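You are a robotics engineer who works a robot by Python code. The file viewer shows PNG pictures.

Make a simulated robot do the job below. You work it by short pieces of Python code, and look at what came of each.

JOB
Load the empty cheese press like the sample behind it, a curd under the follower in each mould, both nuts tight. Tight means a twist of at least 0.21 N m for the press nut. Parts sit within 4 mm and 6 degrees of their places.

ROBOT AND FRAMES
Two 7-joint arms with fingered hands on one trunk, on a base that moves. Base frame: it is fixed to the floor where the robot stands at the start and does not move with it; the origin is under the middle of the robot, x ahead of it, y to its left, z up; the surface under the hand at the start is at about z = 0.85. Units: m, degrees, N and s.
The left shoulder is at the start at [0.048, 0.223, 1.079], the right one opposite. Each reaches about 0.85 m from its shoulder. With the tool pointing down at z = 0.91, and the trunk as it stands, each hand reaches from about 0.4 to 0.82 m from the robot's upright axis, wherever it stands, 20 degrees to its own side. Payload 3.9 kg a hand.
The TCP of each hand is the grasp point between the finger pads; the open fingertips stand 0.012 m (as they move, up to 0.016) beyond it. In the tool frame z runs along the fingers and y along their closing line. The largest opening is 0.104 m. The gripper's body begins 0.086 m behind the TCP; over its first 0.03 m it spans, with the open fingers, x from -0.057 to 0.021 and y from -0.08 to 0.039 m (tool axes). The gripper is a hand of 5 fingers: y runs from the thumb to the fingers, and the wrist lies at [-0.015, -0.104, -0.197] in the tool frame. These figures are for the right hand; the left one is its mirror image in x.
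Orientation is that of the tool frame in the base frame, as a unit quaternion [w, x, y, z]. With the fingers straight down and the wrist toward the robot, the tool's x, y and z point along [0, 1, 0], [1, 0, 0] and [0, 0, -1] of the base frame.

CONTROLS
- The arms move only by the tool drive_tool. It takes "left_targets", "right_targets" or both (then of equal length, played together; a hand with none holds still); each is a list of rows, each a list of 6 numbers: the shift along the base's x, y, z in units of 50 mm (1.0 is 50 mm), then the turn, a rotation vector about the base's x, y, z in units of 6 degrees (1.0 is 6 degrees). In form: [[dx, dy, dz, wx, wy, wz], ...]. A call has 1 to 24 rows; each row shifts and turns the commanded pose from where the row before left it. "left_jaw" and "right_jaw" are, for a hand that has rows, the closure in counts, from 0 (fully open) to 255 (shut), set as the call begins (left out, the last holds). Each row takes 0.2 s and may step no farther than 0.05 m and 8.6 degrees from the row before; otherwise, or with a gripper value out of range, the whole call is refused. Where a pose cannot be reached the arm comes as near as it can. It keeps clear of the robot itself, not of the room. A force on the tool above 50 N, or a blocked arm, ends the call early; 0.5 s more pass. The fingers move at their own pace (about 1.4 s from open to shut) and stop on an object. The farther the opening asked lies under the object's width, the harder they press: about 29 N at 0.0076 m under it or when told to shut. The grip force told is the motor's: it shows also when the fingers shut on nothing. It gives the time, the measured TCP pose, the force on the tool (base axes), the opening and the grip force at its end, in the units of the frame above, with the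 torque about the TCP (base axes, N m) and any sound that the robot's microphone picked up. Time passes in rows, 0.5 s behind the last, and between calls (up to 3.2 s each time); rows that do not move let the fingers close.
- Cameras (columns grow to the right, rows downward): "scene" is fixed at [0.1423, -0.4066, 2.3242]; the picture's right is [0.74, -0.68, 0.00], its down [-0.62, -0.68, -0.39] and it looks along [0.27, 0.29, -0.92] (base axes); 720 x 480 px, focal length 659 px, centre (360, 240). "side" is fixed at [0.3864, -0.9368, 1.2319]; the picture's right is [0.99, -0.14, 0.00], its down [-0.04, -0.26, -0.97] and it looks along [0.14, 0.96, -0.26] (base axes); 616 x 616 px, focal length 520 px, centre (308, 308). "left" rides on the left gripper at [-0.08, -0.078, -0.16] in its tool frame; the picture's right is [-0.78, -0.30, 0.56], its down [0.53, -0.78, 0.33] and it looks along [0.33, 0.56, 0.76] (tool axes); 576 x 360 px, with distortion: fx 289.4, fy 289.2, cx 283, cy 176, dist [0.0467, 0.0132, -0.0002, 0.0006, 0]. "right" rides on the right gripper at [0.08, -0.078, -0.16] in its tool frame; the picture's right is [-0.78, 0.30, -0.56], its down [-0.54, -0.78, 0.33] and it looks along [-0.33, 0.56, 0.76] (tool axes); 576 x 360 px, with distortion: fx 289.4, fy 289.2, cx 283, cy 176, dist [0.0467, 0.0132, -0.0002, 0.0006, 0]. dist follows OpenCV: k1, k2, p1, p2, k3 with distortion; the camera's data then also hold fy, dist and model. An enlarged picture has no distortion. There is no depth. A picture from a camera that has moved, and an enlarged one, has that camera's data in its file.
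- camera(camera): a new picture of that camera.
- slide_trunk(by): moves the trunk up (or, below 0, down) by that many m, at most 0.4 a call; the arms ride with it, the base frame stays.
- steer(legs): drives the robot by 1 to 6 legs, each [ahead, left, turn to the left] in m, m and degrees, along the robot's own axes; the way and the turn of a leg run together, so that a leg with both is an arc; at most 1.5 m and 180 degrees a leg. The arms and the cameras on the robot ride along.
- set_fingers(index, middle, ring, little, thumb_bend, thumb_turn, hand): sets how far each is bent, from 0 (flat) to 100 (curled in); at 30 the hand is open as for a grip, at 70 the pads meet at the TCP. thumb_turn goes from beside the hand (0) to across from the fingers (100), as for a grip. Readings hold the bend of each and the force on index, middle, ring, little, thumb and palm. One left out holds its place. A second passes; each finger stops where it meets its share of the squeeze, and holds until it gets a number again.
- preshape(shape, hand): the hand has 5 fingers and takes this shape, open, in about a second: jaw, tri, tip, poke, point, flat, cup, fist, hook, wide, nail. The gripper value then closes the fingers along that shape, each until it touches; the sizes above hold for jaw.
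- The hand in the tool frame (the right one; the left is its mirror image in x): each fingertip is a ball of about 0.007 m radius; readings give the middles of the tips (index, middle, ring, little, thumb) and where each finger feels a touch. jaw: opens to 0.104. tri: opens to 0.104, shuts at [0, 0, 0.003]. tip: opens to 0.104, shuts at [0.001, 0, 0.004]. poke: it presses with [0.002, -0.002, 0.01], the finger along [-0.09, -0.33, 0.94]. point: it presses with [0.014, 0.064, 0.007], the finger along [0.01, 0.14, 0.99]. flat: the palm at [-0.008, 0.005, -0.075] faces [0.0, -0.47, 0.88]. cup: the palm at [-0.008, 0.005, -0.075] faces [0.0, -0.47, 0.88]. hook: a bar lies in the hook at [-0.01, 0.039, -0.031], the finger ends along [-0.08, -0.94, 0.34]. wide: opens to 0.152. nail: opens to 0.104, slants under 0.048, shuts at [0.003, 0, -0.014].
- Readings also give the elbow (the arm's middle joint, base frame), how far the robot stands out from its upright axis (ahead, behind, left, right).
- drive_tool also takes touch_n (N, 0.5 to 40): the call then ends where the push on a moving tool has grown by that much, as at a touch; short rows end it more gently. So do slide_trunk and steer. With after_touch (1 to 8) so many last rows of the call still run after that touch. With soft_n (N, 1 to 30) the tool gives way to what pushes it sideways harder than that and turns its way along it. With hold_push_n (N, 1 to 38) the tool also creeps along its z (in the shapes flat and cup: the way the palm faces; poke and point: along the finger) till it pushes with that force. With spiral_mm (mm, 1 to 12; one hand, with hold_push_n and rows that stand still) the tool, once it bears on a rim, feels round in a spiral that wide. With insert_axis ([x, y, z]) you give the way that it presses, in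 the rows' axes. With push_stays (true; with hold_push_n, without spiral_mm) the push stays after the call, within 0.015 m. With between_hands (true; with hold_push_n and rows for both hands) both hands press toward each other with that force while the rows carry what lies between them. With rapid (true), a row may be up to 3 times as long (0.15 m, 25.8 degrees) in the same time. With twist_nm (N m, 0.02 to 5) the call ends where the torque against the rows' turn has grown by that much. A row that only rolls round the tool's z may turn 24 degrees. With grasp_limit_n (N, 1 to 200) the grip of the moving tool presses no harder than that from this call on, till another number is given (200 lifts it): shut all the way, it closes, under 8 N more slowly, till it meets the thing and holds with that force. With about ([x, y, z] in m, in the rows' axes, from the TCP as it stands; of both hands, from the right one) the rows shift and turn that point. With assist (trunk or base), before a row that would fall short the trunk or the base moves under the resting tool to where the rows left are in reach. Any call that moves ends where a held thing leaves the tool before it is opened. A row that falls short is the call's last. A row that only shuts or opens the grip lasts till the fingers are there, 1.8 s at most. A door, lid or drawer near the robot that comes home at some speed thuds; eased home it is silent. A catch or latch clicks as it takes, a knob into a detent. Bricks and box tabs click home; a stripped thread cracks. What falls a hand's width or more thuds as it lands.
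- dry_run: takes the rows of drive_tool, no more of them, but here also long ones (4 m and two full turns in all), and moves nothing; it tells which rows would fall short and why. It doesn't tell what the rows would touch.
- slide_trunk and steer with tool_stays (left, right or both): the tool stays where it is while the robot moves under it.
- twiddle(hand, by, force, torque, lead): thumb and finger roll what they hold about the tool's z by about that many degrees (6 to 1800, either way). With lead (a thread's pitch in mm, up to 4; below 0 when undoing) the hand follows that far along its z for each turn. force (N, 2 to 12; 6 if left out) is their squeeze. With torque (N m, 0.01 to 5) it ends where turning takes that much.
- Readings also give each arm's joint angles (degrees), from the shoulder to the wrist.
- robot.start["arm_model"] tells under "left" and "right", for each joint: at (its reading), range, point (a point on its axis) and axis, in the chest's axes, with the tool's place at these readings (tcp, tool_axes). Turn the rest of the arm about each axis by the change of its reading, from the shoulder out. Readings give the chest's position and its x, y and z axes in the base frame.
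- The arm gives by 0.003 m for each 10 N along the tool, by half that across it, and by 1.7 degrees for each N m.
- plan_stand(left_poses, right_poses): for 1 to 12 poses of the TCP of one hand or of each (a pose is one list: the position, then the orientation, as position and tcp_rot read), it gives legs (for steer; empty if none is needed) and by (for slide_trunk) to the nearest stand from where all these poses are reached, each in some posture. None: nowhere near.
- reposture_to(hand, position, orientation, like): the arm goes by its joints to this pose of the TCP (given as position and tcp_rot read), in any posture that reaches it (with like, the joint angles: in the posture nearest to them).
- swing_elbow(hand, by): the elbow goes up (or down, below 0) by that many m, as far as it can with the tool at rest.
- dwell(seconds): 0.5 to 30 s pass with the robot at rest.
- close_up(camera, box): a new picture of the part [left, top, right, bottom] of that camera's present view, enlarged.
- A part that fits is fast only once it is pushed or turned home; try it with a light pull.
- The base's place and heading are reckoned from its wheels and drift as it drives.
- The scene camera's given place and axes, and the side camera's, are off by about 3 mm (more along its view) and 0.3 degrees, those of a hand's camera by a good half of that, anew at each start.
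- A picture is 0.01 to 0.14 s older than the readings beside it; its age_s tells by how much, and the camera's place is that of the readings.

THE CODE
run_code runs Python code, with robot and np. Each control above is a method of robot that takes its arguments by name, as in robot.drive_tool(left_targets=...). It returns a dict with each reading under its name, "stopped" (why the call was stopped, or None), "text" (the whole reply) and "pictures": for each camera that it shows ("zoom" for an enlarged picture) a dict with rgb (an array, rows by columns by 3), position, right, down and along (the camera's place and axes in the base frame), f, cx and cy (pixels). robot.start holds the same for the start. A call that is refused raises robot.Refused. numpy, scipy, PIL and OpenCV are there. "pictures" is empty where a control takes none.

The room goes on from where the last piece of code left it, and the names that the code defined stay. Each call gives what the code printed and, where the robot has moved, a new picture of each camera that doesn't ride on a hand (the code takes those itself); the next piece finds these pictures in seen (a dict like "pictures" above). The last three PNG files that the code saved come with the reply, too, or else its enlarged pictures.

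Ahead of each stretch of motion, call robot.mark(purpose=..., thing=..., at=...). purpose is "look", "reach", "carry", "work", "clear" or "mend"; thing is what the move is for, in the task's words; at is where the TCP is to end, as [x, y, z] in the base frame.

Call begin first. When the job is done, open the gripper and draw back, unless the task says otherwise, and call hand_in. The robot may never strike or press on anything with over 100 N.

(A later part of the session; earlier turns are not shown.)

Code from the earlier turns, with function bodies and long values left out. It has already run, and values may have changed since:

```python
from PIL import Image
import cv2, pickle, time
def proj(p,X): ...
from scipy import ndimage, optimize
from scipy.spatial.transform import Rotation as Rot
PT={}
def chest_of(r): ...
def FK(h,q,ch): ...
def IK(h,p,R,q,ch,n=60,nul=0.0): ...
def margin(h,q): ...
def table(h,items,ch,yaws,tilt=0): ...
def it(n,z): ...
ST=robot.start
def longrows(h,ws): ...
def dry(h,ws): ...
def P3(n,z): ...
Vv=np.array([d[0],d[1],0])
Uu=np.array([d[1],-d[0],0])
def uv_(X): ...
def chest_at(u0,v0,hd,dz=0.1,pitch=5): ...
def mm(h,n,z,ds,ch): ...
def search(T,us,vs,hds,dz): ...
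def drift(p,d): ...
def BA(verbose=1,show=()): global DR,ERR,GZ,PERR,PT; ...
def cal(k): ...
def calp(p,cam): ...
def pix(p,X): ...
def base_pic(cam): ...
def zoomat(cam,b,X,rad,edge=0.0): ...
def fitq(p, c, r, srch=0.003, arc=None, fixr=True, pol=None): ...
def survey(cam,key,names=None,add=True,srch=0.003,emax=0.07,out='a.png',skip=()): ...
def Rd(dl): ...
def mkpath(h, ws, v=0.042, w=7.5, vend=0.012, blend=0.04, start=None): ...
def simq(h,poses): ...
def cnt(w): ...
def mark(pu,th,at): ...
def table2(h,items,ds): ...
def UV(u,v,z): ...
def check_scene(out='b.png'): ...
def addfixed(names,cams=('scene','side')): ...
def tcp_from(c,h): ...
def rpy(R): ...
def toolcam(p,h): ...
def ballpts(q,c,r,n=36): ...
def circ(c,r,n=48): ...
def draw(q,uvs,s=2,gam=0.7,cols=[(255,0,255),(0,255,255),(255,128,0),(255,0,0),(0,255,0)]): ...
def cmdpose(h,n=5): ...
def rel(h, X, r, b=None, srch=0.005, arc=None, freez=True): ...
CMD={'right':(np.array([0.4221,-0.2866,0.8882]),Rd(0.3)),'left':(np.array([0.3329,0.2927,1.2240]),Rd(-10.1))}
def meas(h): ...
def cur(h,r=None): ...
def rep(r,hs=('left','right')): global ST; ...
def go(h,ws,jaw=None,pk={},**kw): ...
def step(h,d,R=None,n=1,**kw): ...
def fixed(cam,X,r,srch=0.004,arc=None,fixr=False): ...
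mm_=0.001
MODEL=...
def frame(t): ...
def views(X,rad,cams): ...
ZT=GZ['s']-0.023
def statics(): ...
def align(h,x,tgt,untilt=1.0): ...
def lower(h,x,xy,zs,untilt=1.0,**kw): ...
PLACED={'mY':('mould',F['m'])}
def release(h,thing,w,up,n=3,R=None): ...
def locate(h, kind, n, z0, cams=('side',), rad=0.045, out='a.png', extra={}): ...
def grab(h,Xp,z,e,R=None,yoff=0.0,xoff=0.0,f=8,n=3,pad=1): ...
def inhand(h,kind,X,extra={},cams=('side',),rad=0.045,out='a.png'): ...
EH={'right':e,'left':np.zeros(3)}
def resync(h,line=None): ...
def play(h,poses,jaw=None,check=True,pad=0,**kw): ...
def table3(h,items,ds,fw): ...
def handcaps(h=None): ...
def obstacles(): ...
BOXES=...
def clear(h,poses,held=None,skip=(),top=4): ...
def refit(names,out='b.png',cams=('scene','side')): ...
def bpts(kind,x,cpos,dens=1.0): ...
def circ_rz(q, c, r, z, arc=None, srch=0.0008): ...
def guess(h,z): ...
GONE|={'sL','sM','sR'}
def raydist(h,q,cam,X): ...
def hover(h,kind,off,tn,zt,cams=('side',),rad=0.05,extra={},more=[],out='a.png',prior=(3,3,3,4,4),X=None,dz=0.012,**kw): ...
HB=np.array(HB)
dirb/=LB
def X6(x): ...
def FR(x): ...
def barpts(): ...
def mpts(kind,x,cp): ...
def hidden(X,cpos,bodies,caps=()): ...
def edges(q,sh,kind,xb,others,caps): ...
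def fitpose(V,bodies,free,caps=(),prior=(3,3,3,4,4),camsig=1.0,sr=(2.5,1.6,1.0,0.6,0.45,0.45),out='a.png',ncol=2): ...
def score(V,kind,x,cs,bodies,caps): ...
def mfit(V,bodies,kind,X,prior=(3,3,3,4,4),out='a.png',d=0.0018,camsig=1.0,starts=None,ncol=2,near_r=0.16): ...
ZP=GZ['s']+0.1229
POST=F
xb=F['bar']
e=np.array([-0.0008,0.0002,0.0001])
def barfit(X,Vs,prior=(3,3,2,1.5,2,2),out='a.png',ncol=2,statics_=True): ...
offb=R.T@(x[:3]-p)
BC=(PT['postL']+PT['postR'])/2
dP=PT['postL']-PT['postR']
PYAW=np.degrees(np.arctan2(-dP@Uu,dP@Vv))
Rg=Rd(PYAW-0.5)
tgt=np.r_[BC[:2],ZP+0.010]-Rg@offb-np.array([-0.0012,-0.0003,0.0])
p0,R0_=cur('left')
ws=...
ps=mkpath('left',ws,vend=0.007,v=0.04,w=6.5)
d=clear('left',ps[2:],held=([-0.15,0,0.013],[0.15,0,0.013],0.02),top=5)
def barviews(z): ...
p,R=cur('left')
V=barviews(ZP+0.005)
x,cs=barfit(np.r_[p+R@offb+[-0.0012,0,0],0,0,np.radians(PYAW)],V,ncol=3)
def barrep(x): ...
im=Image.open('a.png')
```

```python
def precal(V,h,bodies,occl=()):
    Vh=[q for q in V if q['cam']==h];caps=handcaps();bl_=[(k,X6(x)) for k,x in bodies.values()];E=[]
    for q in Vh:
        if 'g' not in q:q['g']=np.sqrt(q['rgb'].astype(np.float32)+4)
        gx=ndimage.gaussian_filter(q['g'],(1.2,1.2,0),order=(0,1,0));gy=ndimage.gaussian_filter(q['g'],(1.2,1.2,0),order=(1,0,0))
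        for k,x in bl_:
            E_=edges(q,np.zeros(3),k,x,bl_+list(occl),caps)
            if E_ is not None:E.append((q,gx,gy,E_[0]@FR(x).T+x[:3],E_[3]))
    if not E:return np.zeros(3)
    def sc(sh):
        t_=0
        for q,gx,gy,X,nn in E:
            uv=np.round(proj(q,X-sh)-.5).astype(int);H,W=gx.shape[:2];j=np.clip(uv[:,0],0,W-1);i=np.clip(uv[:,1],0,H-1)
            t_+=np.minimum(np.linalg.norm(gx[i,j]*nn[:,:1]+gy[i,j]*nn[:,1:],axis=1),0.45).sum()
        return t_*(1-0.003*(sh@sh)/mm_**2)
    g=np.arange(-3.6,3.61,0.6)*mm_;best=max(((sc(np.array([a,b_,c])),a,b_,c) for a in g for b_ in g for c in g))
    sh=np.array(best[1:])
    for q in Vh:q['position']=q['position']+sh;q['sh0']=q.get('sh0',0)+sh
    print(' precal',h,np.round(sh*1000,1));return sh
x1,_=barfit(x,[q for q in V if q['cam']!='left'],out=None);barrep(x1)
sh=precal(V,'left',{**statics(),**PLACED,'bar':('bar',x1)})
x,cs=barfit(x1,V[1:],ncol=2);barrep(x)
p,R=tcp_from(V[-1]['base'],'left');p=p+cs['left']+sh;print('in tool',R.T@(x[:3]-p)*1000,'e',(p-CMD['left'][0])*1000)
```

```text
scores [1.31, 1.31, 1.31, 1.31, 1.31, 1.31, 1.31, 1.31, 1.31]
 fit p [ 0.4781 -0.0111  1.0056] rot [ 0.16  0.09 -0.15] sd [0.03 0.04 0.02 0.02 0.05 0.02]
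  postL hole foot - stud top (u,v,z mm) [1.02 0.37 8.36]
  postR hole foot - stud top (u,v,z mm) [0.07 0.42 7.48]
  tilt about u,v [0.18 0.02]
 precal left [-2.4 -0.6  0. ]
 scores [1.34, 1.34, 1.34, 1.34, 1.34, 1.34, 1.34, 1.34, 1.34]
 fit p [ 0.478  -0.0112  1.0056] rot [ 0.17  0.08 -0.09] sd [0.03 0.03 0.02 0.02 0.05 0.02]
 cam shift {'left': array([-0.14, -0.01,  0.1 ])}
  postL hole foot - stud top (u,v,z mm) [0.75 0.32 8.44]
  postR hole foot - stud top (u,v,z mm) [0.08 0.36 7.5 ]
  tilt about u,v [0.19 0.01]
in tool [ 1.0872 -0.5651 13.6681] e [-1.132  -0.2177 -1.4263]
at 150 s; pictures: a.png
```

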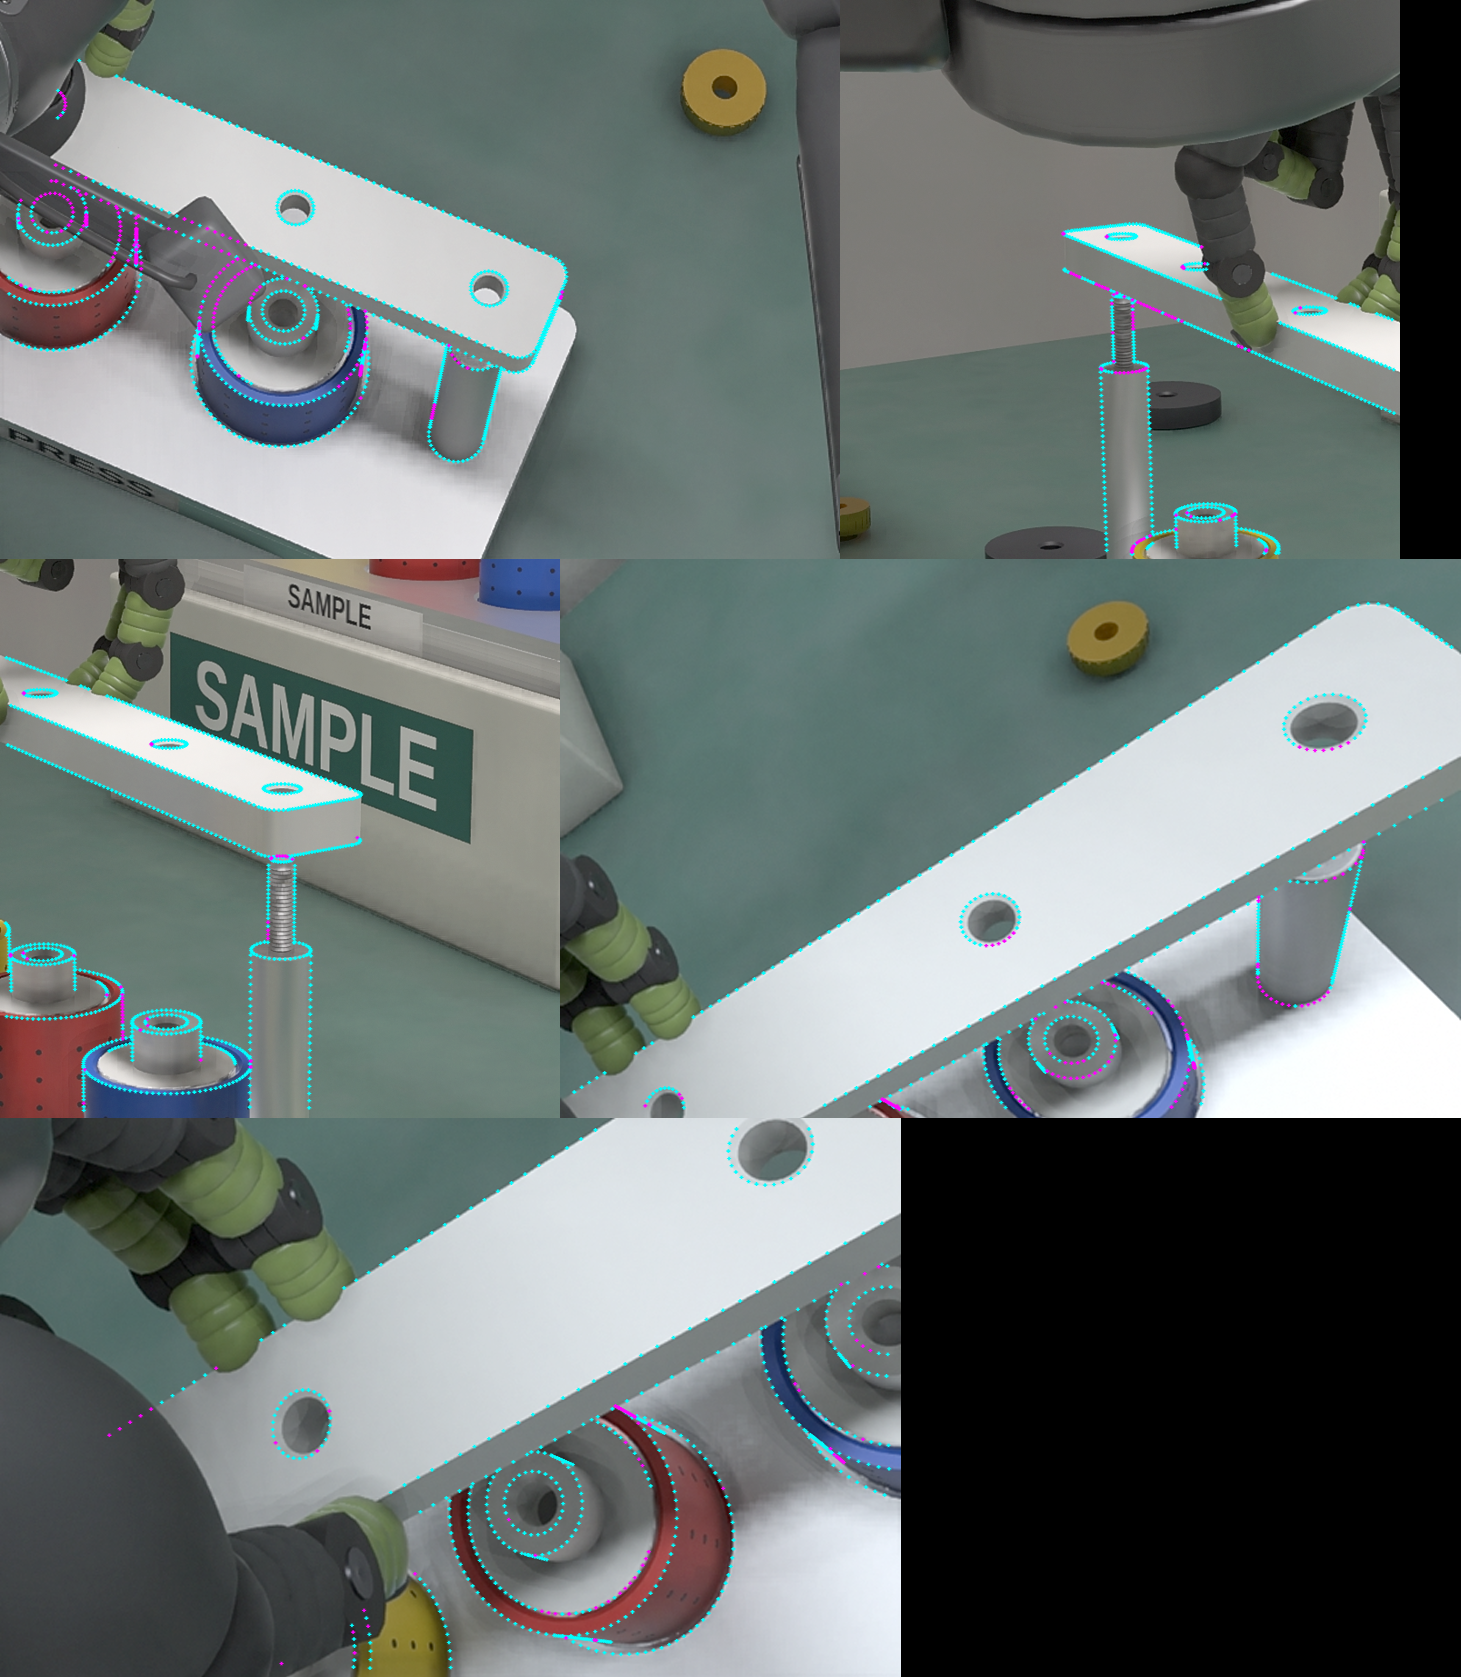

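```python
import inspect
h='left';p,R=cur(h)
ctr=(PT['postL'][:2]+PT['postR'][:2])/2
print(ctr,x)
dR=Rot.from_rotvec([-x[3]*0.7,-x[4]*0.7,np.radians(0.13)]).as_matrix()
def bp(z): return (np.r_[ctr,z]+dR@(p-x[:3]),dR@R)
print(bp(1.0056)[0]-p)
mark('carry','crossbar',bp(0.9695)[0])
r=play(h,[bp(z) for z in(1.002,0.998,0.994,0.989,0.984,0.979,0.975,0.972,0.970,0.968,0.966)],touch_n=3)
print(r['text'][:600])
```

```text
[ 0.4777 -0.0117] [ 0.478  -0.0112  1.0056  0.003   0.0014 -0.0016]
[-0.0003 -0.0004 -0.    ]
11 rows t 152.7 stopped: stopped in row 11 (left hand): the force on the tool changed by as much as was asked; the commanded pose now lies on the row's line, as far along as the tool got
  > stopped in row 11 (left hand): the force on the tool changed by as much as was asked; the commanded pose now lies on the row's line, as far along as the tool got
 left p [ 0.4799 -0.0115  0.9836] -cmd [0.2 0.7 2.5] rpy [-0.03 -0.16 -0.2 ] F [-0.8, -1.0, -1.6] T [0.02, -0.01, -0.04] w 0.0257 g 29.0 [12.6, 13.4, 0.1, 0.0, 26.0, 0.0] 
   q [90.7, 12.1, -91.2, 105.3, 52.5, -96.9, 101.2] tips [[-0.0067, 0.0206, 0.0048], [0.0087, 0.021, 0.0037], [0.001, -0.0221, 0.0033]]
  resync on line left dry [ 0.4799 -0.0121  0.9838] -> [ 0.4797 -0.0122  0.9838]
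time_s: 152.7
left_position: [0.4799, -0.0115, 0.9836]
left_tcp_rot: [0.001, 0.549, 0.836, 0.001]
left_contact_force: [-0.8, -1.0, -1.6]
left_ft_torque: [0.02, -0.01, -0.04]
left_grip_width: 0.0257
left_grasp_force: 29.0
left_shape: tri
left_bend: [60.0, 60.0, 100.0, 100.0, 58.0, 100.0]
left_finger forces: [12.6, 13.4, 0.1, 0.0, 26.0, 0.0]
left_fingertips: [[-0.0067, 0.0206, 0.0048], [0.0087, 0.021, 0.0037], [0.0243, -0.0045, -0.0652], [0.0369, -0.0056, -0.0713], [0.001, -0.0221, 0.0033]]
left_touch: [[-0.0075, 0.0173, 0.0029], [0.0092, 0.0178, 0.0039], -, -, [0.0009, -0.017, 0.0028]]
left_joi
at 153 s; pictures: scene, side
```

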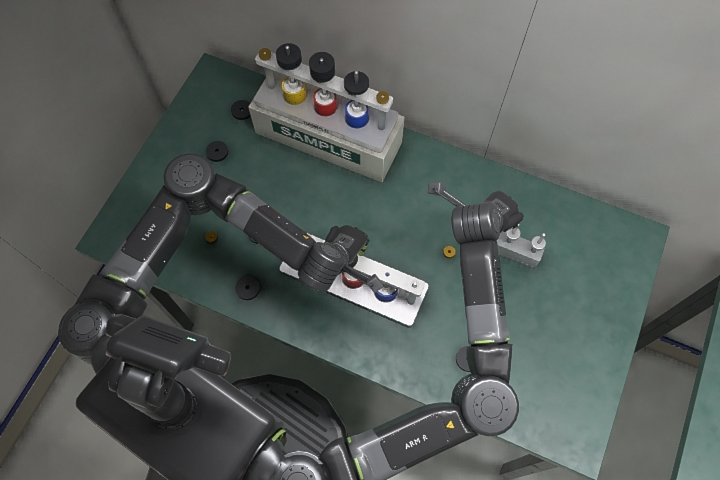

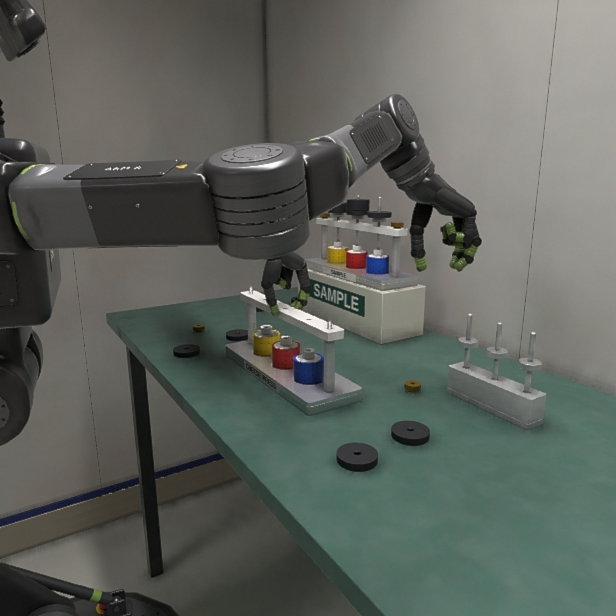

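```python
V=barviews(0.9835)
xb,cs=barfit(np.r_[ctr,0.9695,0,0,0],V)
barrep(xb)
```

```text
scores [1.38, 1.38, 1.38, 1.38, 1.38, 1.38, 1.1, 1.07, 1.0]
 fit p [ 0.4776 -0.0107  0.9697] rot [ 0.01 -0.04  0.08] sd [0.03 0.03 0.02 0.02 0.05 0.01]
 cam shift {'left': array([-1.75, -0.04, -1.03])}
  postL hole foot - stud top (u,v,z mm) [  0.19   0.91 -28.  ]
  postR hole foot - stud top (u,v,z mm) [  0.39   0.95 -27.94]
  tilt about u,v [-0.01 -0.04]
at 153 s; pictures: a.png
```

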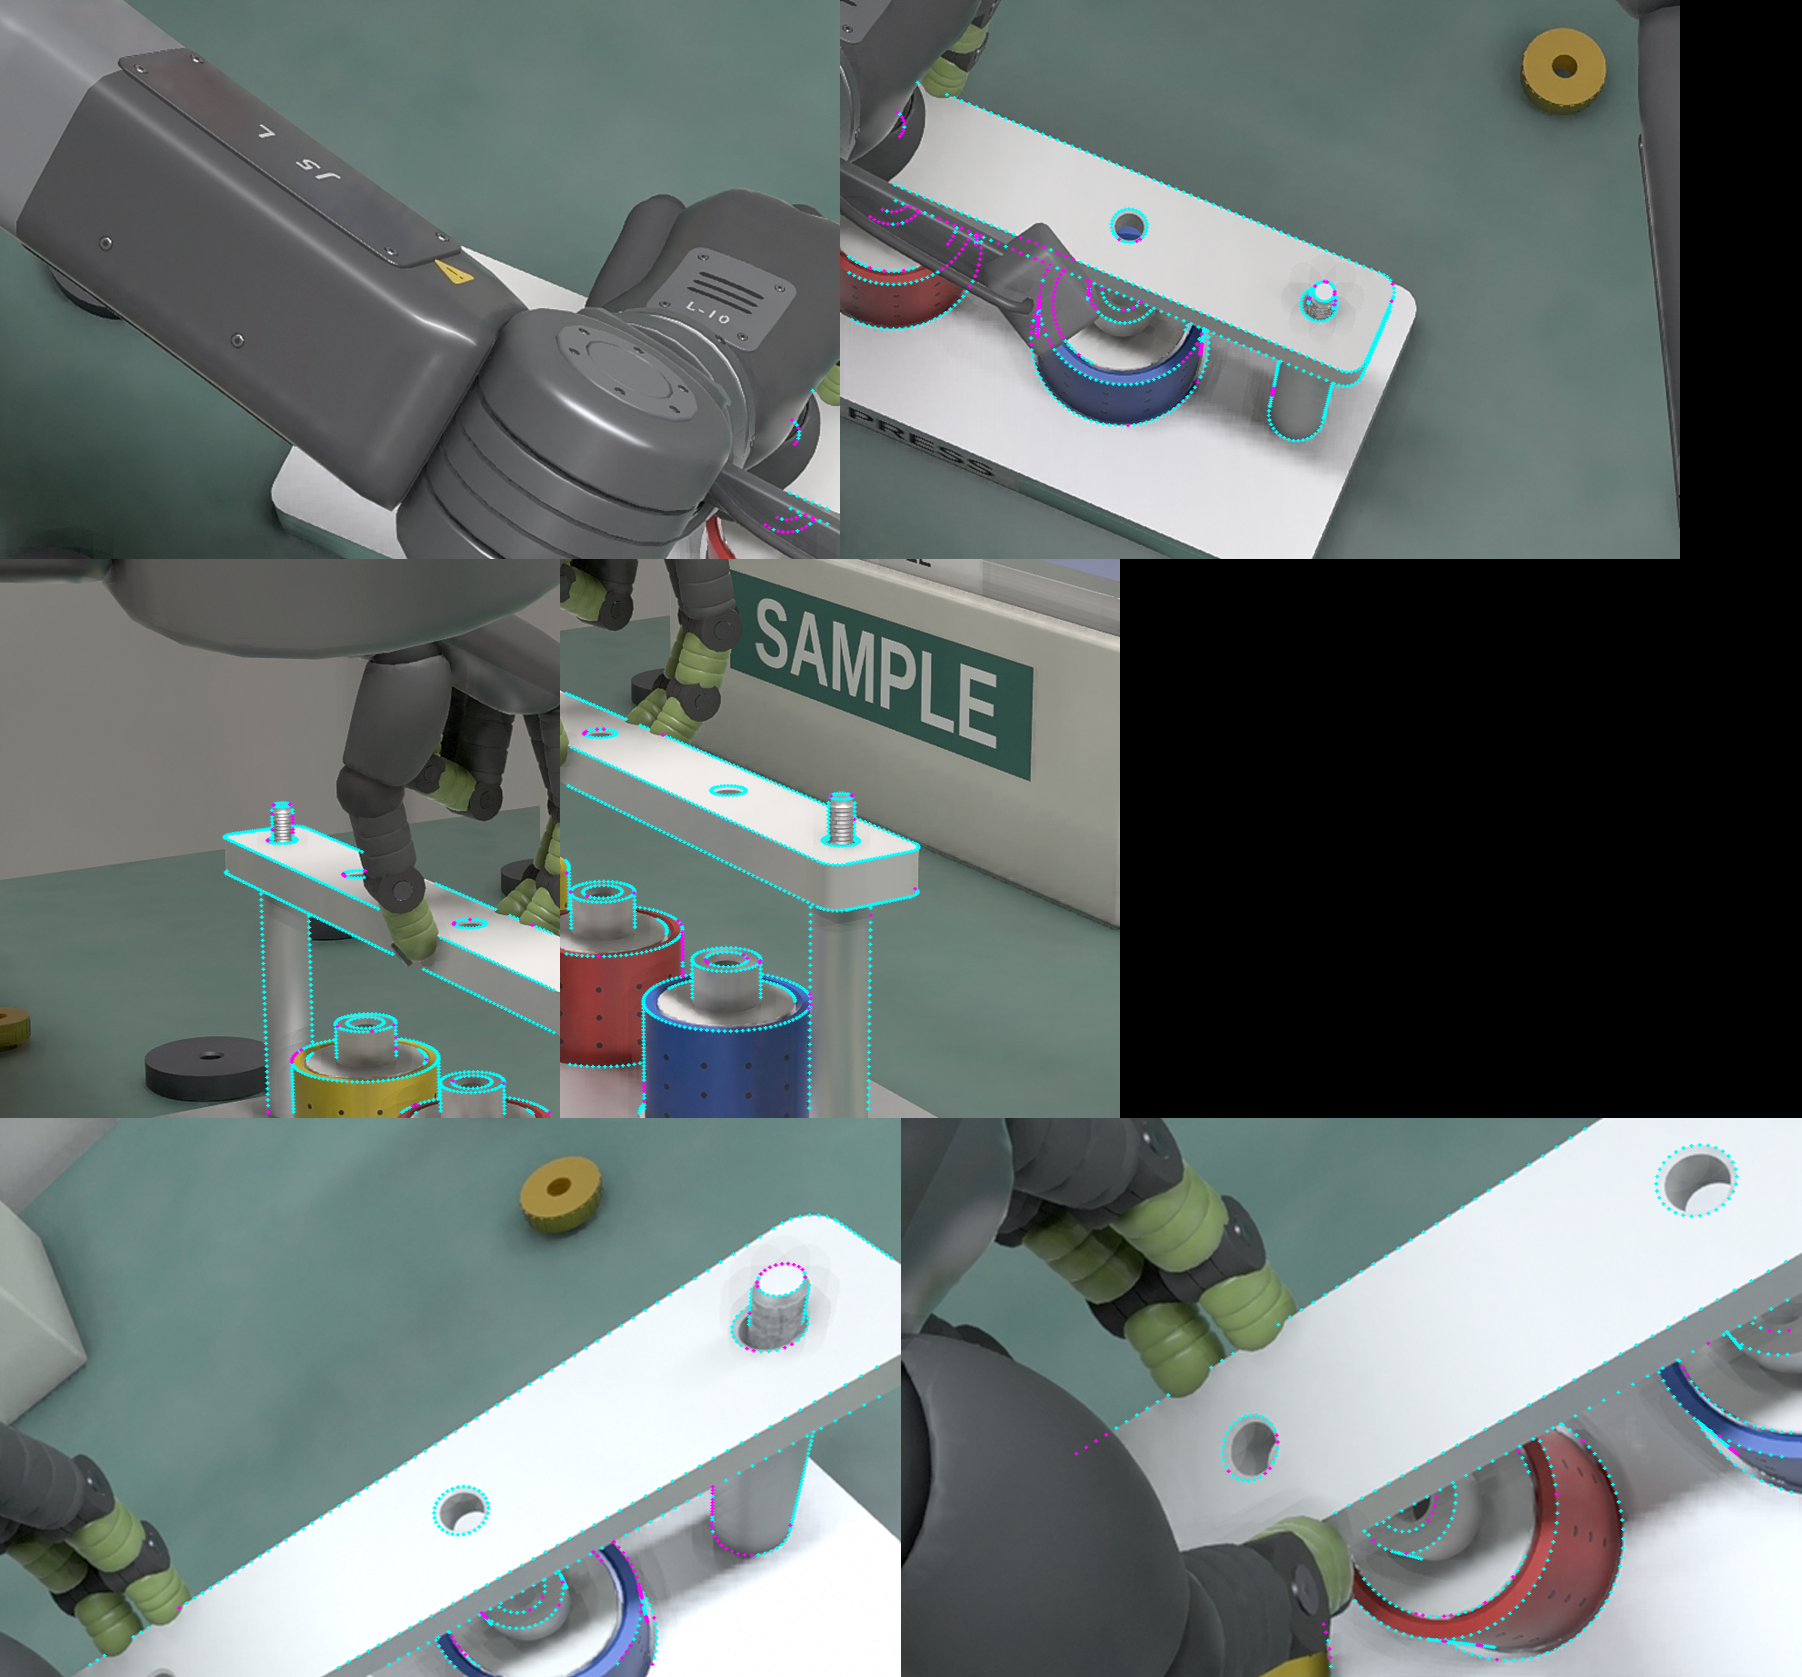

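```python
PLACED['bar']=('bar',xb)
BOXES['bar']=([0.416,-0.367,0.9695],[0.450,-0.037,0.9835])
print(MODEL['bar']['solid'],uv_(xb[:3]))
table2('left',[('nutL',0.866),('nutL',0.90),('postL',1.02),('postL',0.997)],[-100,-90,-80,-70,-60,-50,-40,-30,-20,-10,0,10,20,30])
table2('right',[('nutR',0.866),('nutR',0.90),('postR',1.02),('postR',0.997)],[-40,-30,-20,-10,0,10,20,30,40,50,60,70,80,90])
print(robot.start['arm_model']['left'].keys() if hasattr(robot.start['arm_model']['left'],'keys') else robot.start['arm_model']['left'])
print([j['range'] for j in robot.start['arm_model']['left']['joints']] if 'joints' in robot.start['arm_model']['left'] else '')
print(ST['left_joint angles'],ST['right_joint angles'])
```

```text
[] [ 0.4333 -0.2011  0.9697]
left        -100  -90  -80  -70  -60  -50  -40  -30  -20  -10    0   10   20   30
nutL@0.866   40j4 36j4 32j4 29j4 25j4 21j4 18j4 15j4 12j4 10j4  8j4  7j4  7j4  8j4
nutL@0.9     37j4 34j4 30j4 26j4 23j4 19j4 15j4 12j4  9j4  7j4  5j4  4j4  4j4  5j4
postL@1.02   41j4 36j4 32j4 28j4 25j4 22j4 19j4 18j4 17j4 17j4 18j4 20j4 21j6 19j6
postL@0.997  41j4 36j4 32j4 28j4 24j4 21j4 19j4 17j4 17j4 17j4 18j4 20j4 20j6 19j6
right         -40  -30  -20  -10    0   10   20   30   40   50   60   70   80   90
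nutR@0.866   37j5 35j5 36j5 39j5 37j7 19j7    .    .    .    .    .    .    .    .
nutR@0.9     39j5 38j5 39j5 42j5 36j7 19j7    .    .    .    .    .    .    .    .
postR@1.02   26j6 27j4 26j4 25j4 26j4 28j4 25j7 10j7    .    .    .    .    .    .
postR@0.997  26j6 27j4 26j4 25j4 26j4 27j4 26j7 10j7    .    .    .    .    .    .
dict_keys(['at', 'range', 'point', 'axis', 'slides', 'tcp', 'tool_axes'])

[90.7, 12.1, -91.2, 105.3, 52.5, -96.9, 101.2] [92.7, 36.5, -74.0, 76.3, -119.8, 80.9, -134.0]
at 153 s; pictures: none, as the robot has not moved
```

```python
h='left';p,R=cur(h);Rn=Rd(-45)
hv=P3('nutL',0.898)
ws=[(p+[0,0,0.055],Rd(-3),0.03),(UV(0.405,0.04,1.04),Rd(-30),0.06),(hv+[0,0,0.05],Rn,0.05),(hv,Rn)]
P_=[(p,R)]+mkpath(h,ws)
print(len(P_));c=clear(h,P_[3:],top=5)
print([np.round(uv_(a[0]),3) for a in P_])
```

```text
15
 clearance [('bar', 15, 'hand', 0), ('nutL', 21, 'hand', 11), ('postLs', 29, 'hand', 3), ('postL', 58, 'hand', 3), ('wL2', 60, 'hand', 11)] margins ((8, 4), np.float64(0.0002))
[array([ 0.435, -0.203,  0.984]), array([ 0.435, -0.203,  1.001]), array([ 0.434, -0.195,  1.032]), array([ 0.429, -0.157,  1.039]), array([ 0.424, -0.117,  1.039]), array([ 0.419, -0.078,  1.039]), array([ 0.415, -0.038,  1.04 ]), array([0.41 , 0.001, 1.039]), array([0.405, 0.04 , 1.03 ]), array([0.401, 0.075, 1.012]), array([0.397, 0.106, 0.987]), array([0.394, 0.135, 0.961]), array([0.391, 0.152, 0.932]), array([0.391, 0.155, 0.909]), array([0.391, 0.155, 0.898])]
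at 153 s; pictures: none, as the robot has not moved
```

```python
Rn=Rd(-50)
ws=[(p+[0,0,0.055],Rd(-3),0.03),(UV(0.42,0.04,1.04),Rd(-45),0.06),(hv+[0,0,0.05],Rn,0.05),(hv,Rn)]
P_=[(p,R)]+mkpath(h,ws);c=clear(h,P_[3:],top=4)
mark('clear','crossbar',p+[0,0,0.05])
r=play(h,P_[:3],jaw=cnt(0.052)) if False else None
mark('reach','left nut',P3('nutL',0.866))
r=play(h,P_,jaw=cnt(0.052))
r=robot.preshape(shape='tip',hand='left');rep(r,['left'])
print(r['left_fingertips'])
Xp,e=locate(h,'nut','nutL',ZT,cams=('side','scene'),rad=0.03)
```

```text
clearance [('bar', 15, 'hand', 0), ('nutL', 21, 'hand', 11), ('postLs', 29, 'hand', 3), ('postL', 58, 'hand', 3)] margins ((14, 4), np.float64(0.0001))
15 rows t 157.8 stopped: None
 left p [0.2956 0.2991 0.8978] -cmd [-0.6  0.2 -0.2] rpy [ -0.28  -0.23 -49.76] F [-0.2, 0.6, -0.8] T [-0.02, 0.01, -0.06] w 0.0509 g 0.1 [0.0, 0.1, 0.0, 0.0, 0.0, 0.0] 
   q [70.7, 90.7, -89.8, 125.5, 81.1, -36.1, -5.0] tips [[-0.0095, 0.0319, 0.0044], [0.0092, 0.0329, 0.0038], [0.0, -0.0347, 0.0023]]
t 158.7 stopped: None
 left p [0.2957 0.2991 0.8978] -cmd [-0.5  0.2 -0.2] rpy [ -0.28  -0.23 -49.76] F [-0.5, 0.0, 0.3] T [0.03, 0.03, -0.03] w 0.0991 g 0.0 [0.1, 0.0, 0.0, 0.0, 0.1, 0.0] 
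   q [70.7, 90.7, -89.8, 125.5, 81.2, -36.1, -5.0] tips [[-0.0013, 0.0591, 0.002], [0.0096, -0.0031, -0.0417], [-0.0003, -0.0595, 0.0018]]
[[-0.0013, 0.0591, 0.002], [0.0096, -0.0031, -0.0417], [0.0246, -0.0073, -0.0553], [0.0357, -0.0078, -0.062], [-0.0003, -0.0595, 0.0018]]
 fit p [0.2962 0.2989 0.8517] rot [ 0.  0. -0.] sd [0.03 0.05 0.04 0.01 0.01 0.  ]
 cam shift {'left': array([-2.13, -0.04,  0.17])}
 part moved [ 0.01 -0.   -0.06] true TCP [0.2955 0.2986 0.8975] -cmd [-0.74 -0.28 -0.52] rpy [ -0.33  -0.12 -49.79]
at 159 s; pictures: scene, side, a.png
```

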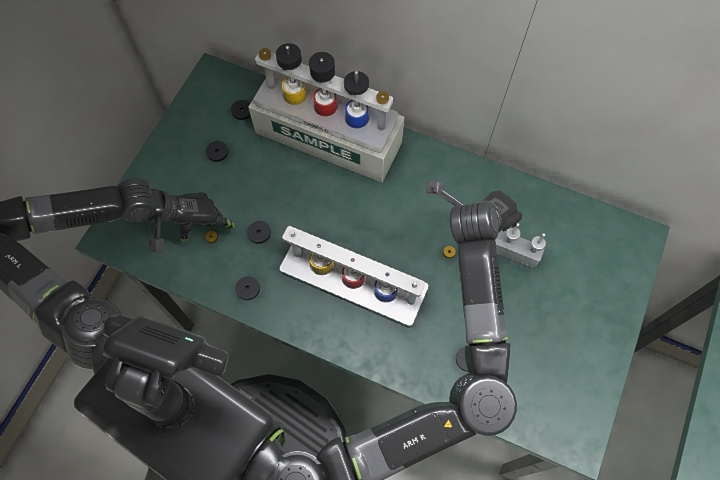

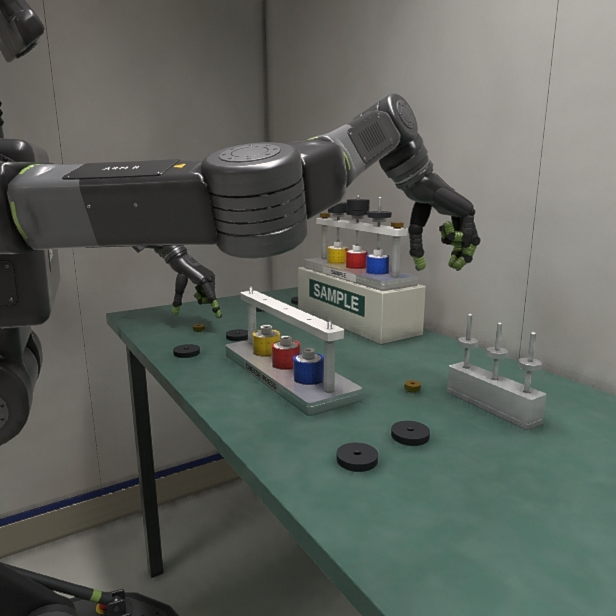

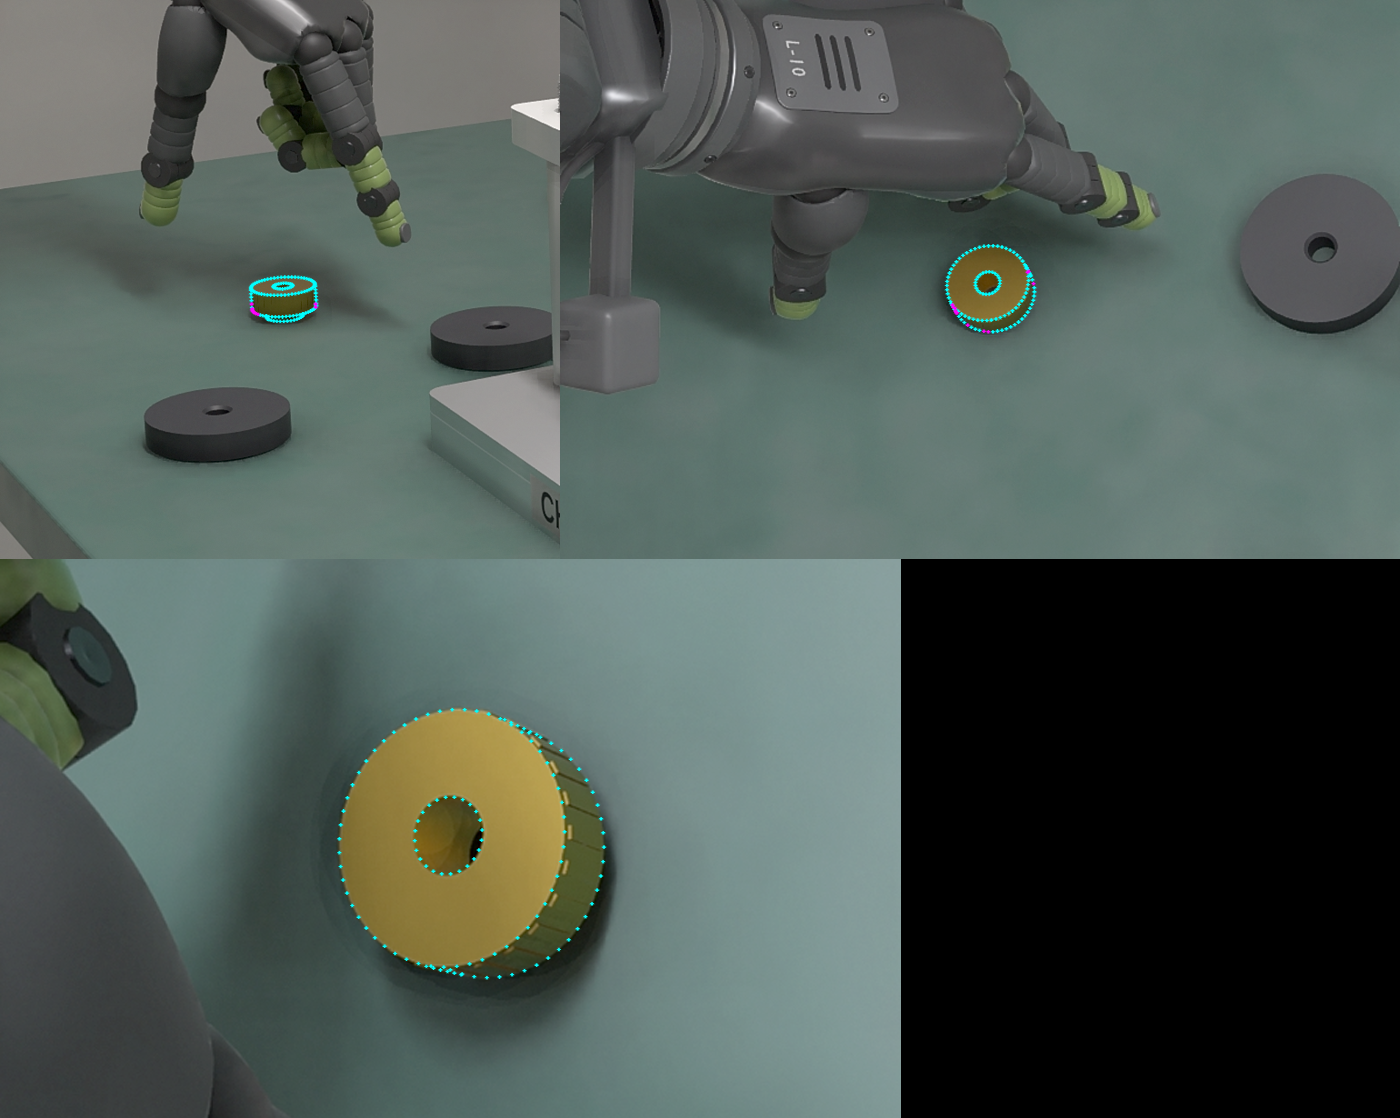

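```python
p,R=cur(h);t_=np.r_[Xp[:2],0.8653]-e+R[:,0]*0.0008
r=play(h,[(np.r_[t_[:2],p[2]+(t_[2]-p[2])*a],R) for a in(.3,.65,.9,1)],jaw=cnt(0.040))
print(r['left_fingertips'])
V=views(Xp+[0,0,0.012],0.03,['side','left'])
Image.fromarray(np.concatenate([cv2.resize(q['rgb'],(int(q['rgb'].shape[1]*560/q['rgb'].shape[0]),560)) for q in V],1)).save('a.png')
```

```text
4 rows t 160.1 stopped: None
 left p [0.2976 0.2988 0.8659] -cmd [ 0.3 -1.1  0.1] rpy [ -0.28  -0.23 -49.76] F [-0.3, -0.3, 0.0] T [0.02, 0.01, -0.03] w 0.0426 g 1.8 [0.0, 0.0, 0.1, 0.0, 0.0, 0.0] 
   q [67.1, 88.4, -92.2, 122.9, 76.7, -31.2, -3.7] tips [[0.0002, 0.0275, 0.0041], [0.0097, -0.0037, -0.0478], [0.0001, -0.0288, 0.0027]]
[[0.0002, 0.0275, 0.0041], [0.0097, -0.0037, -0.0478], [0.0246, -0.0073, -0.0553], [0.0357, -0.0078, -0.062], [0.0001, -0.0288, 0.0027]]
at 160 s; pictures: scene, side, a.png
```

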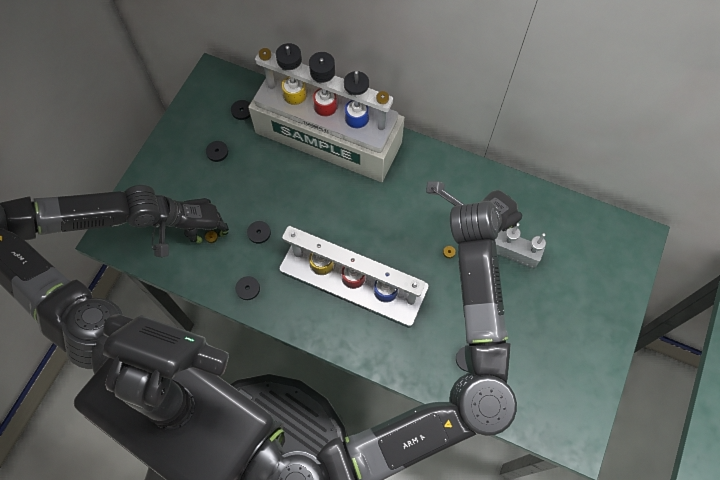

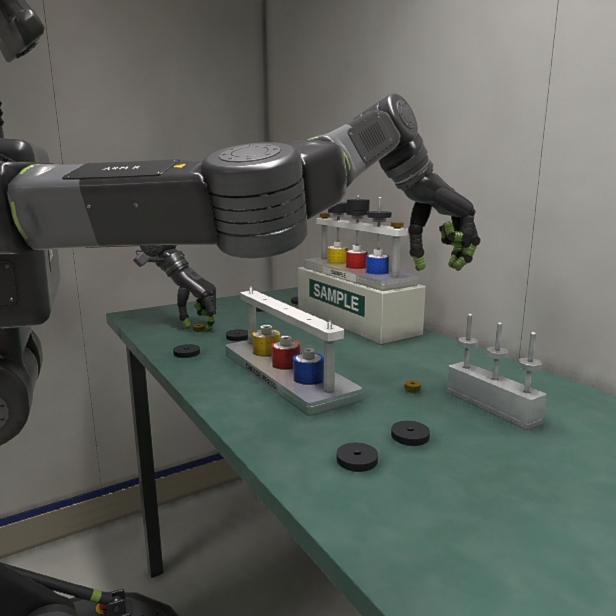

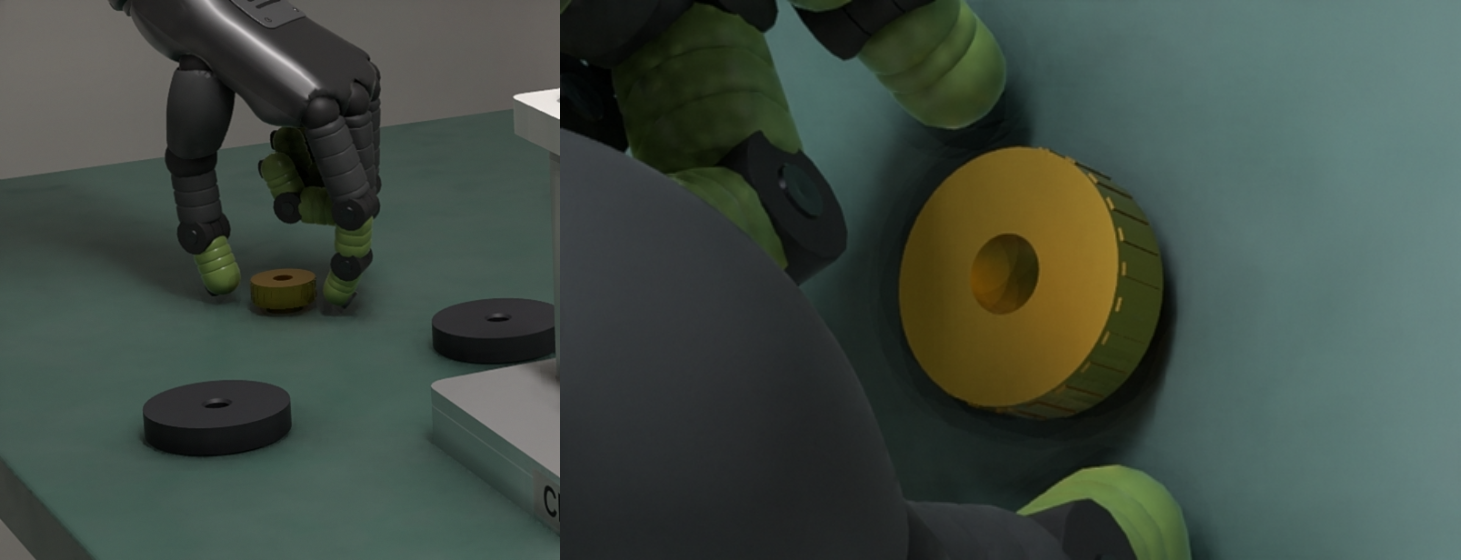

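```python
Xp2,e2=locate(h,'nut','nutL',ZT,cams=('side',),rad=0.03)
p,R=cur(h);print('nut in tool',np.round(R.T@(Xp2-(p+e2))*1000,2))
```

```text
fit p [0.2962 0.2986 0.8518] rot [ 0.  0. -0.] sd [0.06 0.32 0.09 0.01 0.01 0.  ]
 cam shift {'left': array([-0.48,  0.38, -0.03])}
 part moved [-0.01 -0.24 -0.  ] true TCP [0.2966 0.2989 0.8649] -cmd [-0.74 -0.97 -0.88] rpy [ -0.26  -0.09 -49.85]
nut in tool [-0.42 -0.22 13.16]
at 160 s; pictures: a.png
```

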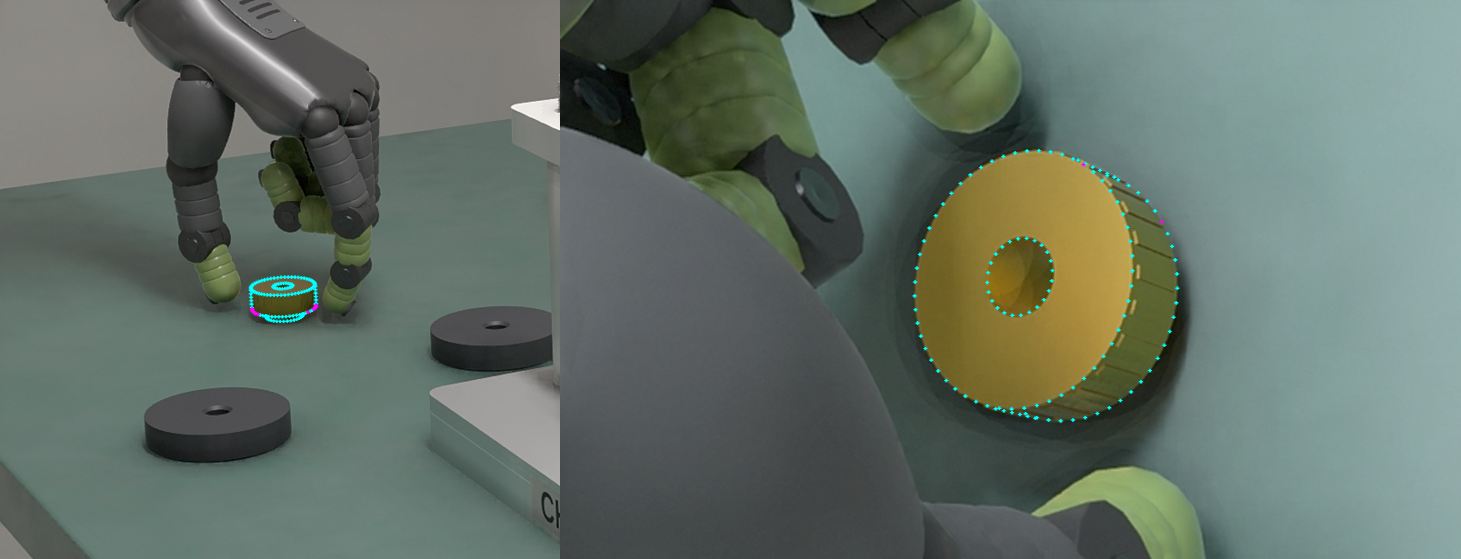

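```python
r=play(h,[],jaw=255,grasp_limit_n=9,pad=1);print(r['left_fingertips'],r['left_touch'])
offn=inhand(h,'nut',Xp2,rad=0.03)
```

```text
1 rows t 161.6 stopped: None
 left p [0.2976 0.2988 0.8659] -cmd [ 0.3 -1.1  0.1] rpy [ -0.28  -0.23 -49.76] F [-0.2, 0.9, -0.1] T [0.01, 0.02, -0.01] w 0.0229 g 9.2 [7.9, 0.0, 0.0, 0.0, 8.2, 0.0] 
   q [67.1, 88.4, -92.2, 123.0, 76.7, -31.2, -3.7] tips [[-0.001, 0.0178, 0.0052], [0.0076, -0.0042, -0.052], [-0.0003, -0.0185, 0.0035]]
[[-0.001, 0.0178, 0.0052], [0.0076, -0.0042, -0.052], [0.025, -0.0074, -0.0596], [0.0358, -0.0075, -0.0653], [-0.0003, -0.0185, 0.0035]] [[0.0001, 0.014, 0.004], None, None, None, [0.0, -0.0141, 0.0031]]
 fit p [0.2964 0.2982 0.8519] rot [-0.34  1.07 -0.  ] sd [0.44 0.17 0.57 0.56 0.58 0.  ]
 cam shift {'left': array([-0.,  0., -0.])}
 origin in tool [-0.47 -0.37 13.24]
at 162 s; pictures: scene, side, a.png
```

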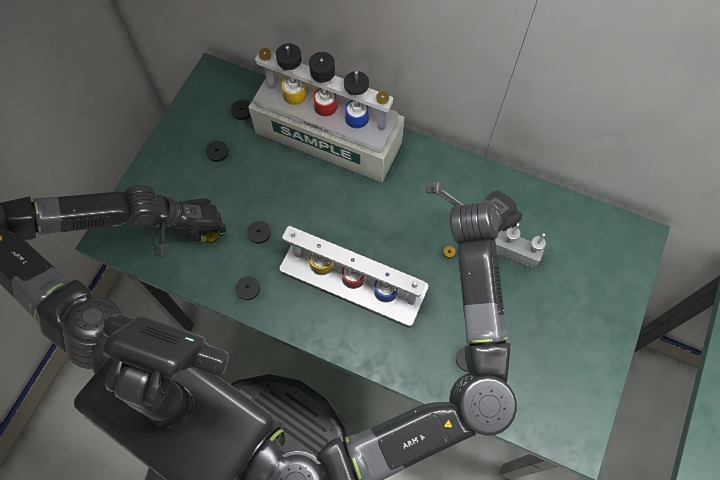

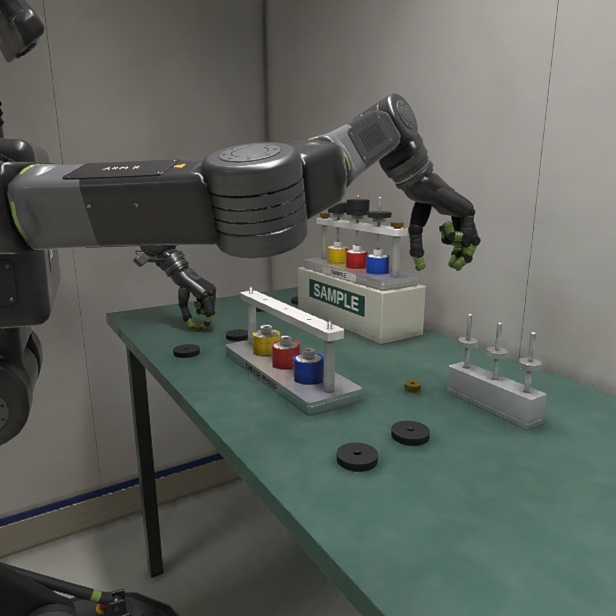

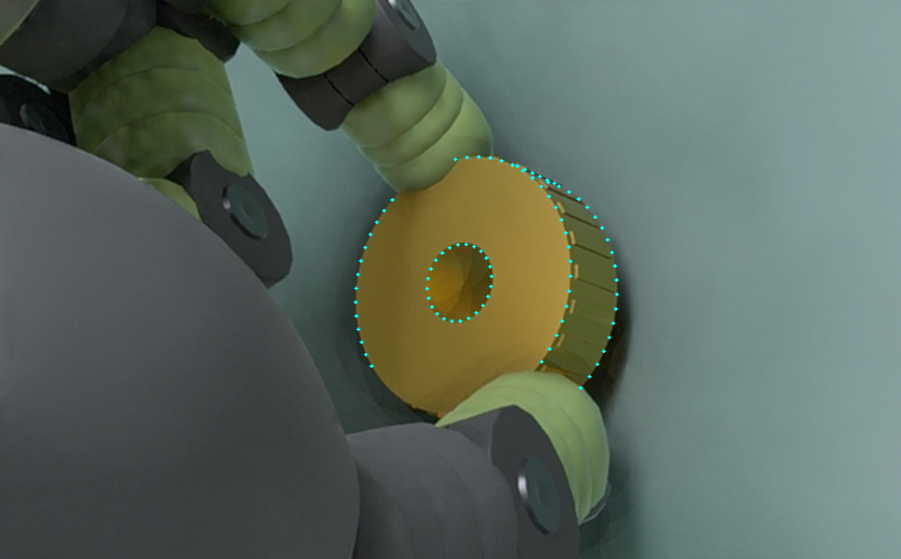

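```python
GONE.add('nutL');EH[h]=e2.copy();p,R=cur(h);Rt=Rd(-42)
tg=P3('postL',ZP+0.005)-Rt@offn-np.array([-0.0009,-0.0004,0])
ws=[(p+[0,0,0.06],R,0.05),(tg+0.06*Vv+[0,0,0.02],Rt,0.05),(tg+[0,0,0.018],Rt,0.018),(tg,Rt)]
P_=mkpath(h,ws,vend=0.008);clear(h,P_,held=([0,0,0],[0,0,0.0133],0.014));print(len(P_))
mark('carry','left nut',tg-[0,0,0.006])
r=play(h,P_)
x=hover(h,'nut',offn,PT['postL'],ZP,cams=('side','scene'),rad=0.028,dz=0.002)
```

```text
clearance [('postLs', 5, 'held', 10), ('bar', 19, 'held', 10), ('postL', 33, 'held', 10), ('wL2', 50, 'hand', 0)] margins ((15, 4), np.float64(0.0001))
11
11 rows t 164.8 stopped: None
 left p [0.4208 0.1219 1.0155] -cmd [-0.2  0.2 -0.4] rpy [ -0.11  -0.35 -41.84] F [0.0, -0.8, -0.4] T [0.03, 0.0, -0.05] w 0.0239 g 8.6 [8.1, 0.1, 0.1, 0.1, 8.2, 0.0] 
   q [89.8, 51.3, -84.2, 124.5, 65.8, -66.7, 45.9] tips [[0.0, 0.018, 0.0041], [0.0085, -0.0025, -0.0591], [-0.0003, -0.0193, 0.0027]]
 scores [1.4, 1.4, 1.4, 1.4, 1.4, 1.4, 0.92, 0.86, 0.62]
 fit p [0.4193 0.1214 1.0028] rot [-0.98  1.78 -0.  ] sd [0.07 0.06 0.04 0.19 0.24 0.  ]
 cam shift {'left': array([-1.47,  0.28,  1.55])}
 origin - target [-0.27  0.35  5.11] in tool [ 0.1 -0.5 13.5] e [-1.2 -0.6  0.4]
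at 165 s; pictures: scene, side, a.png
```

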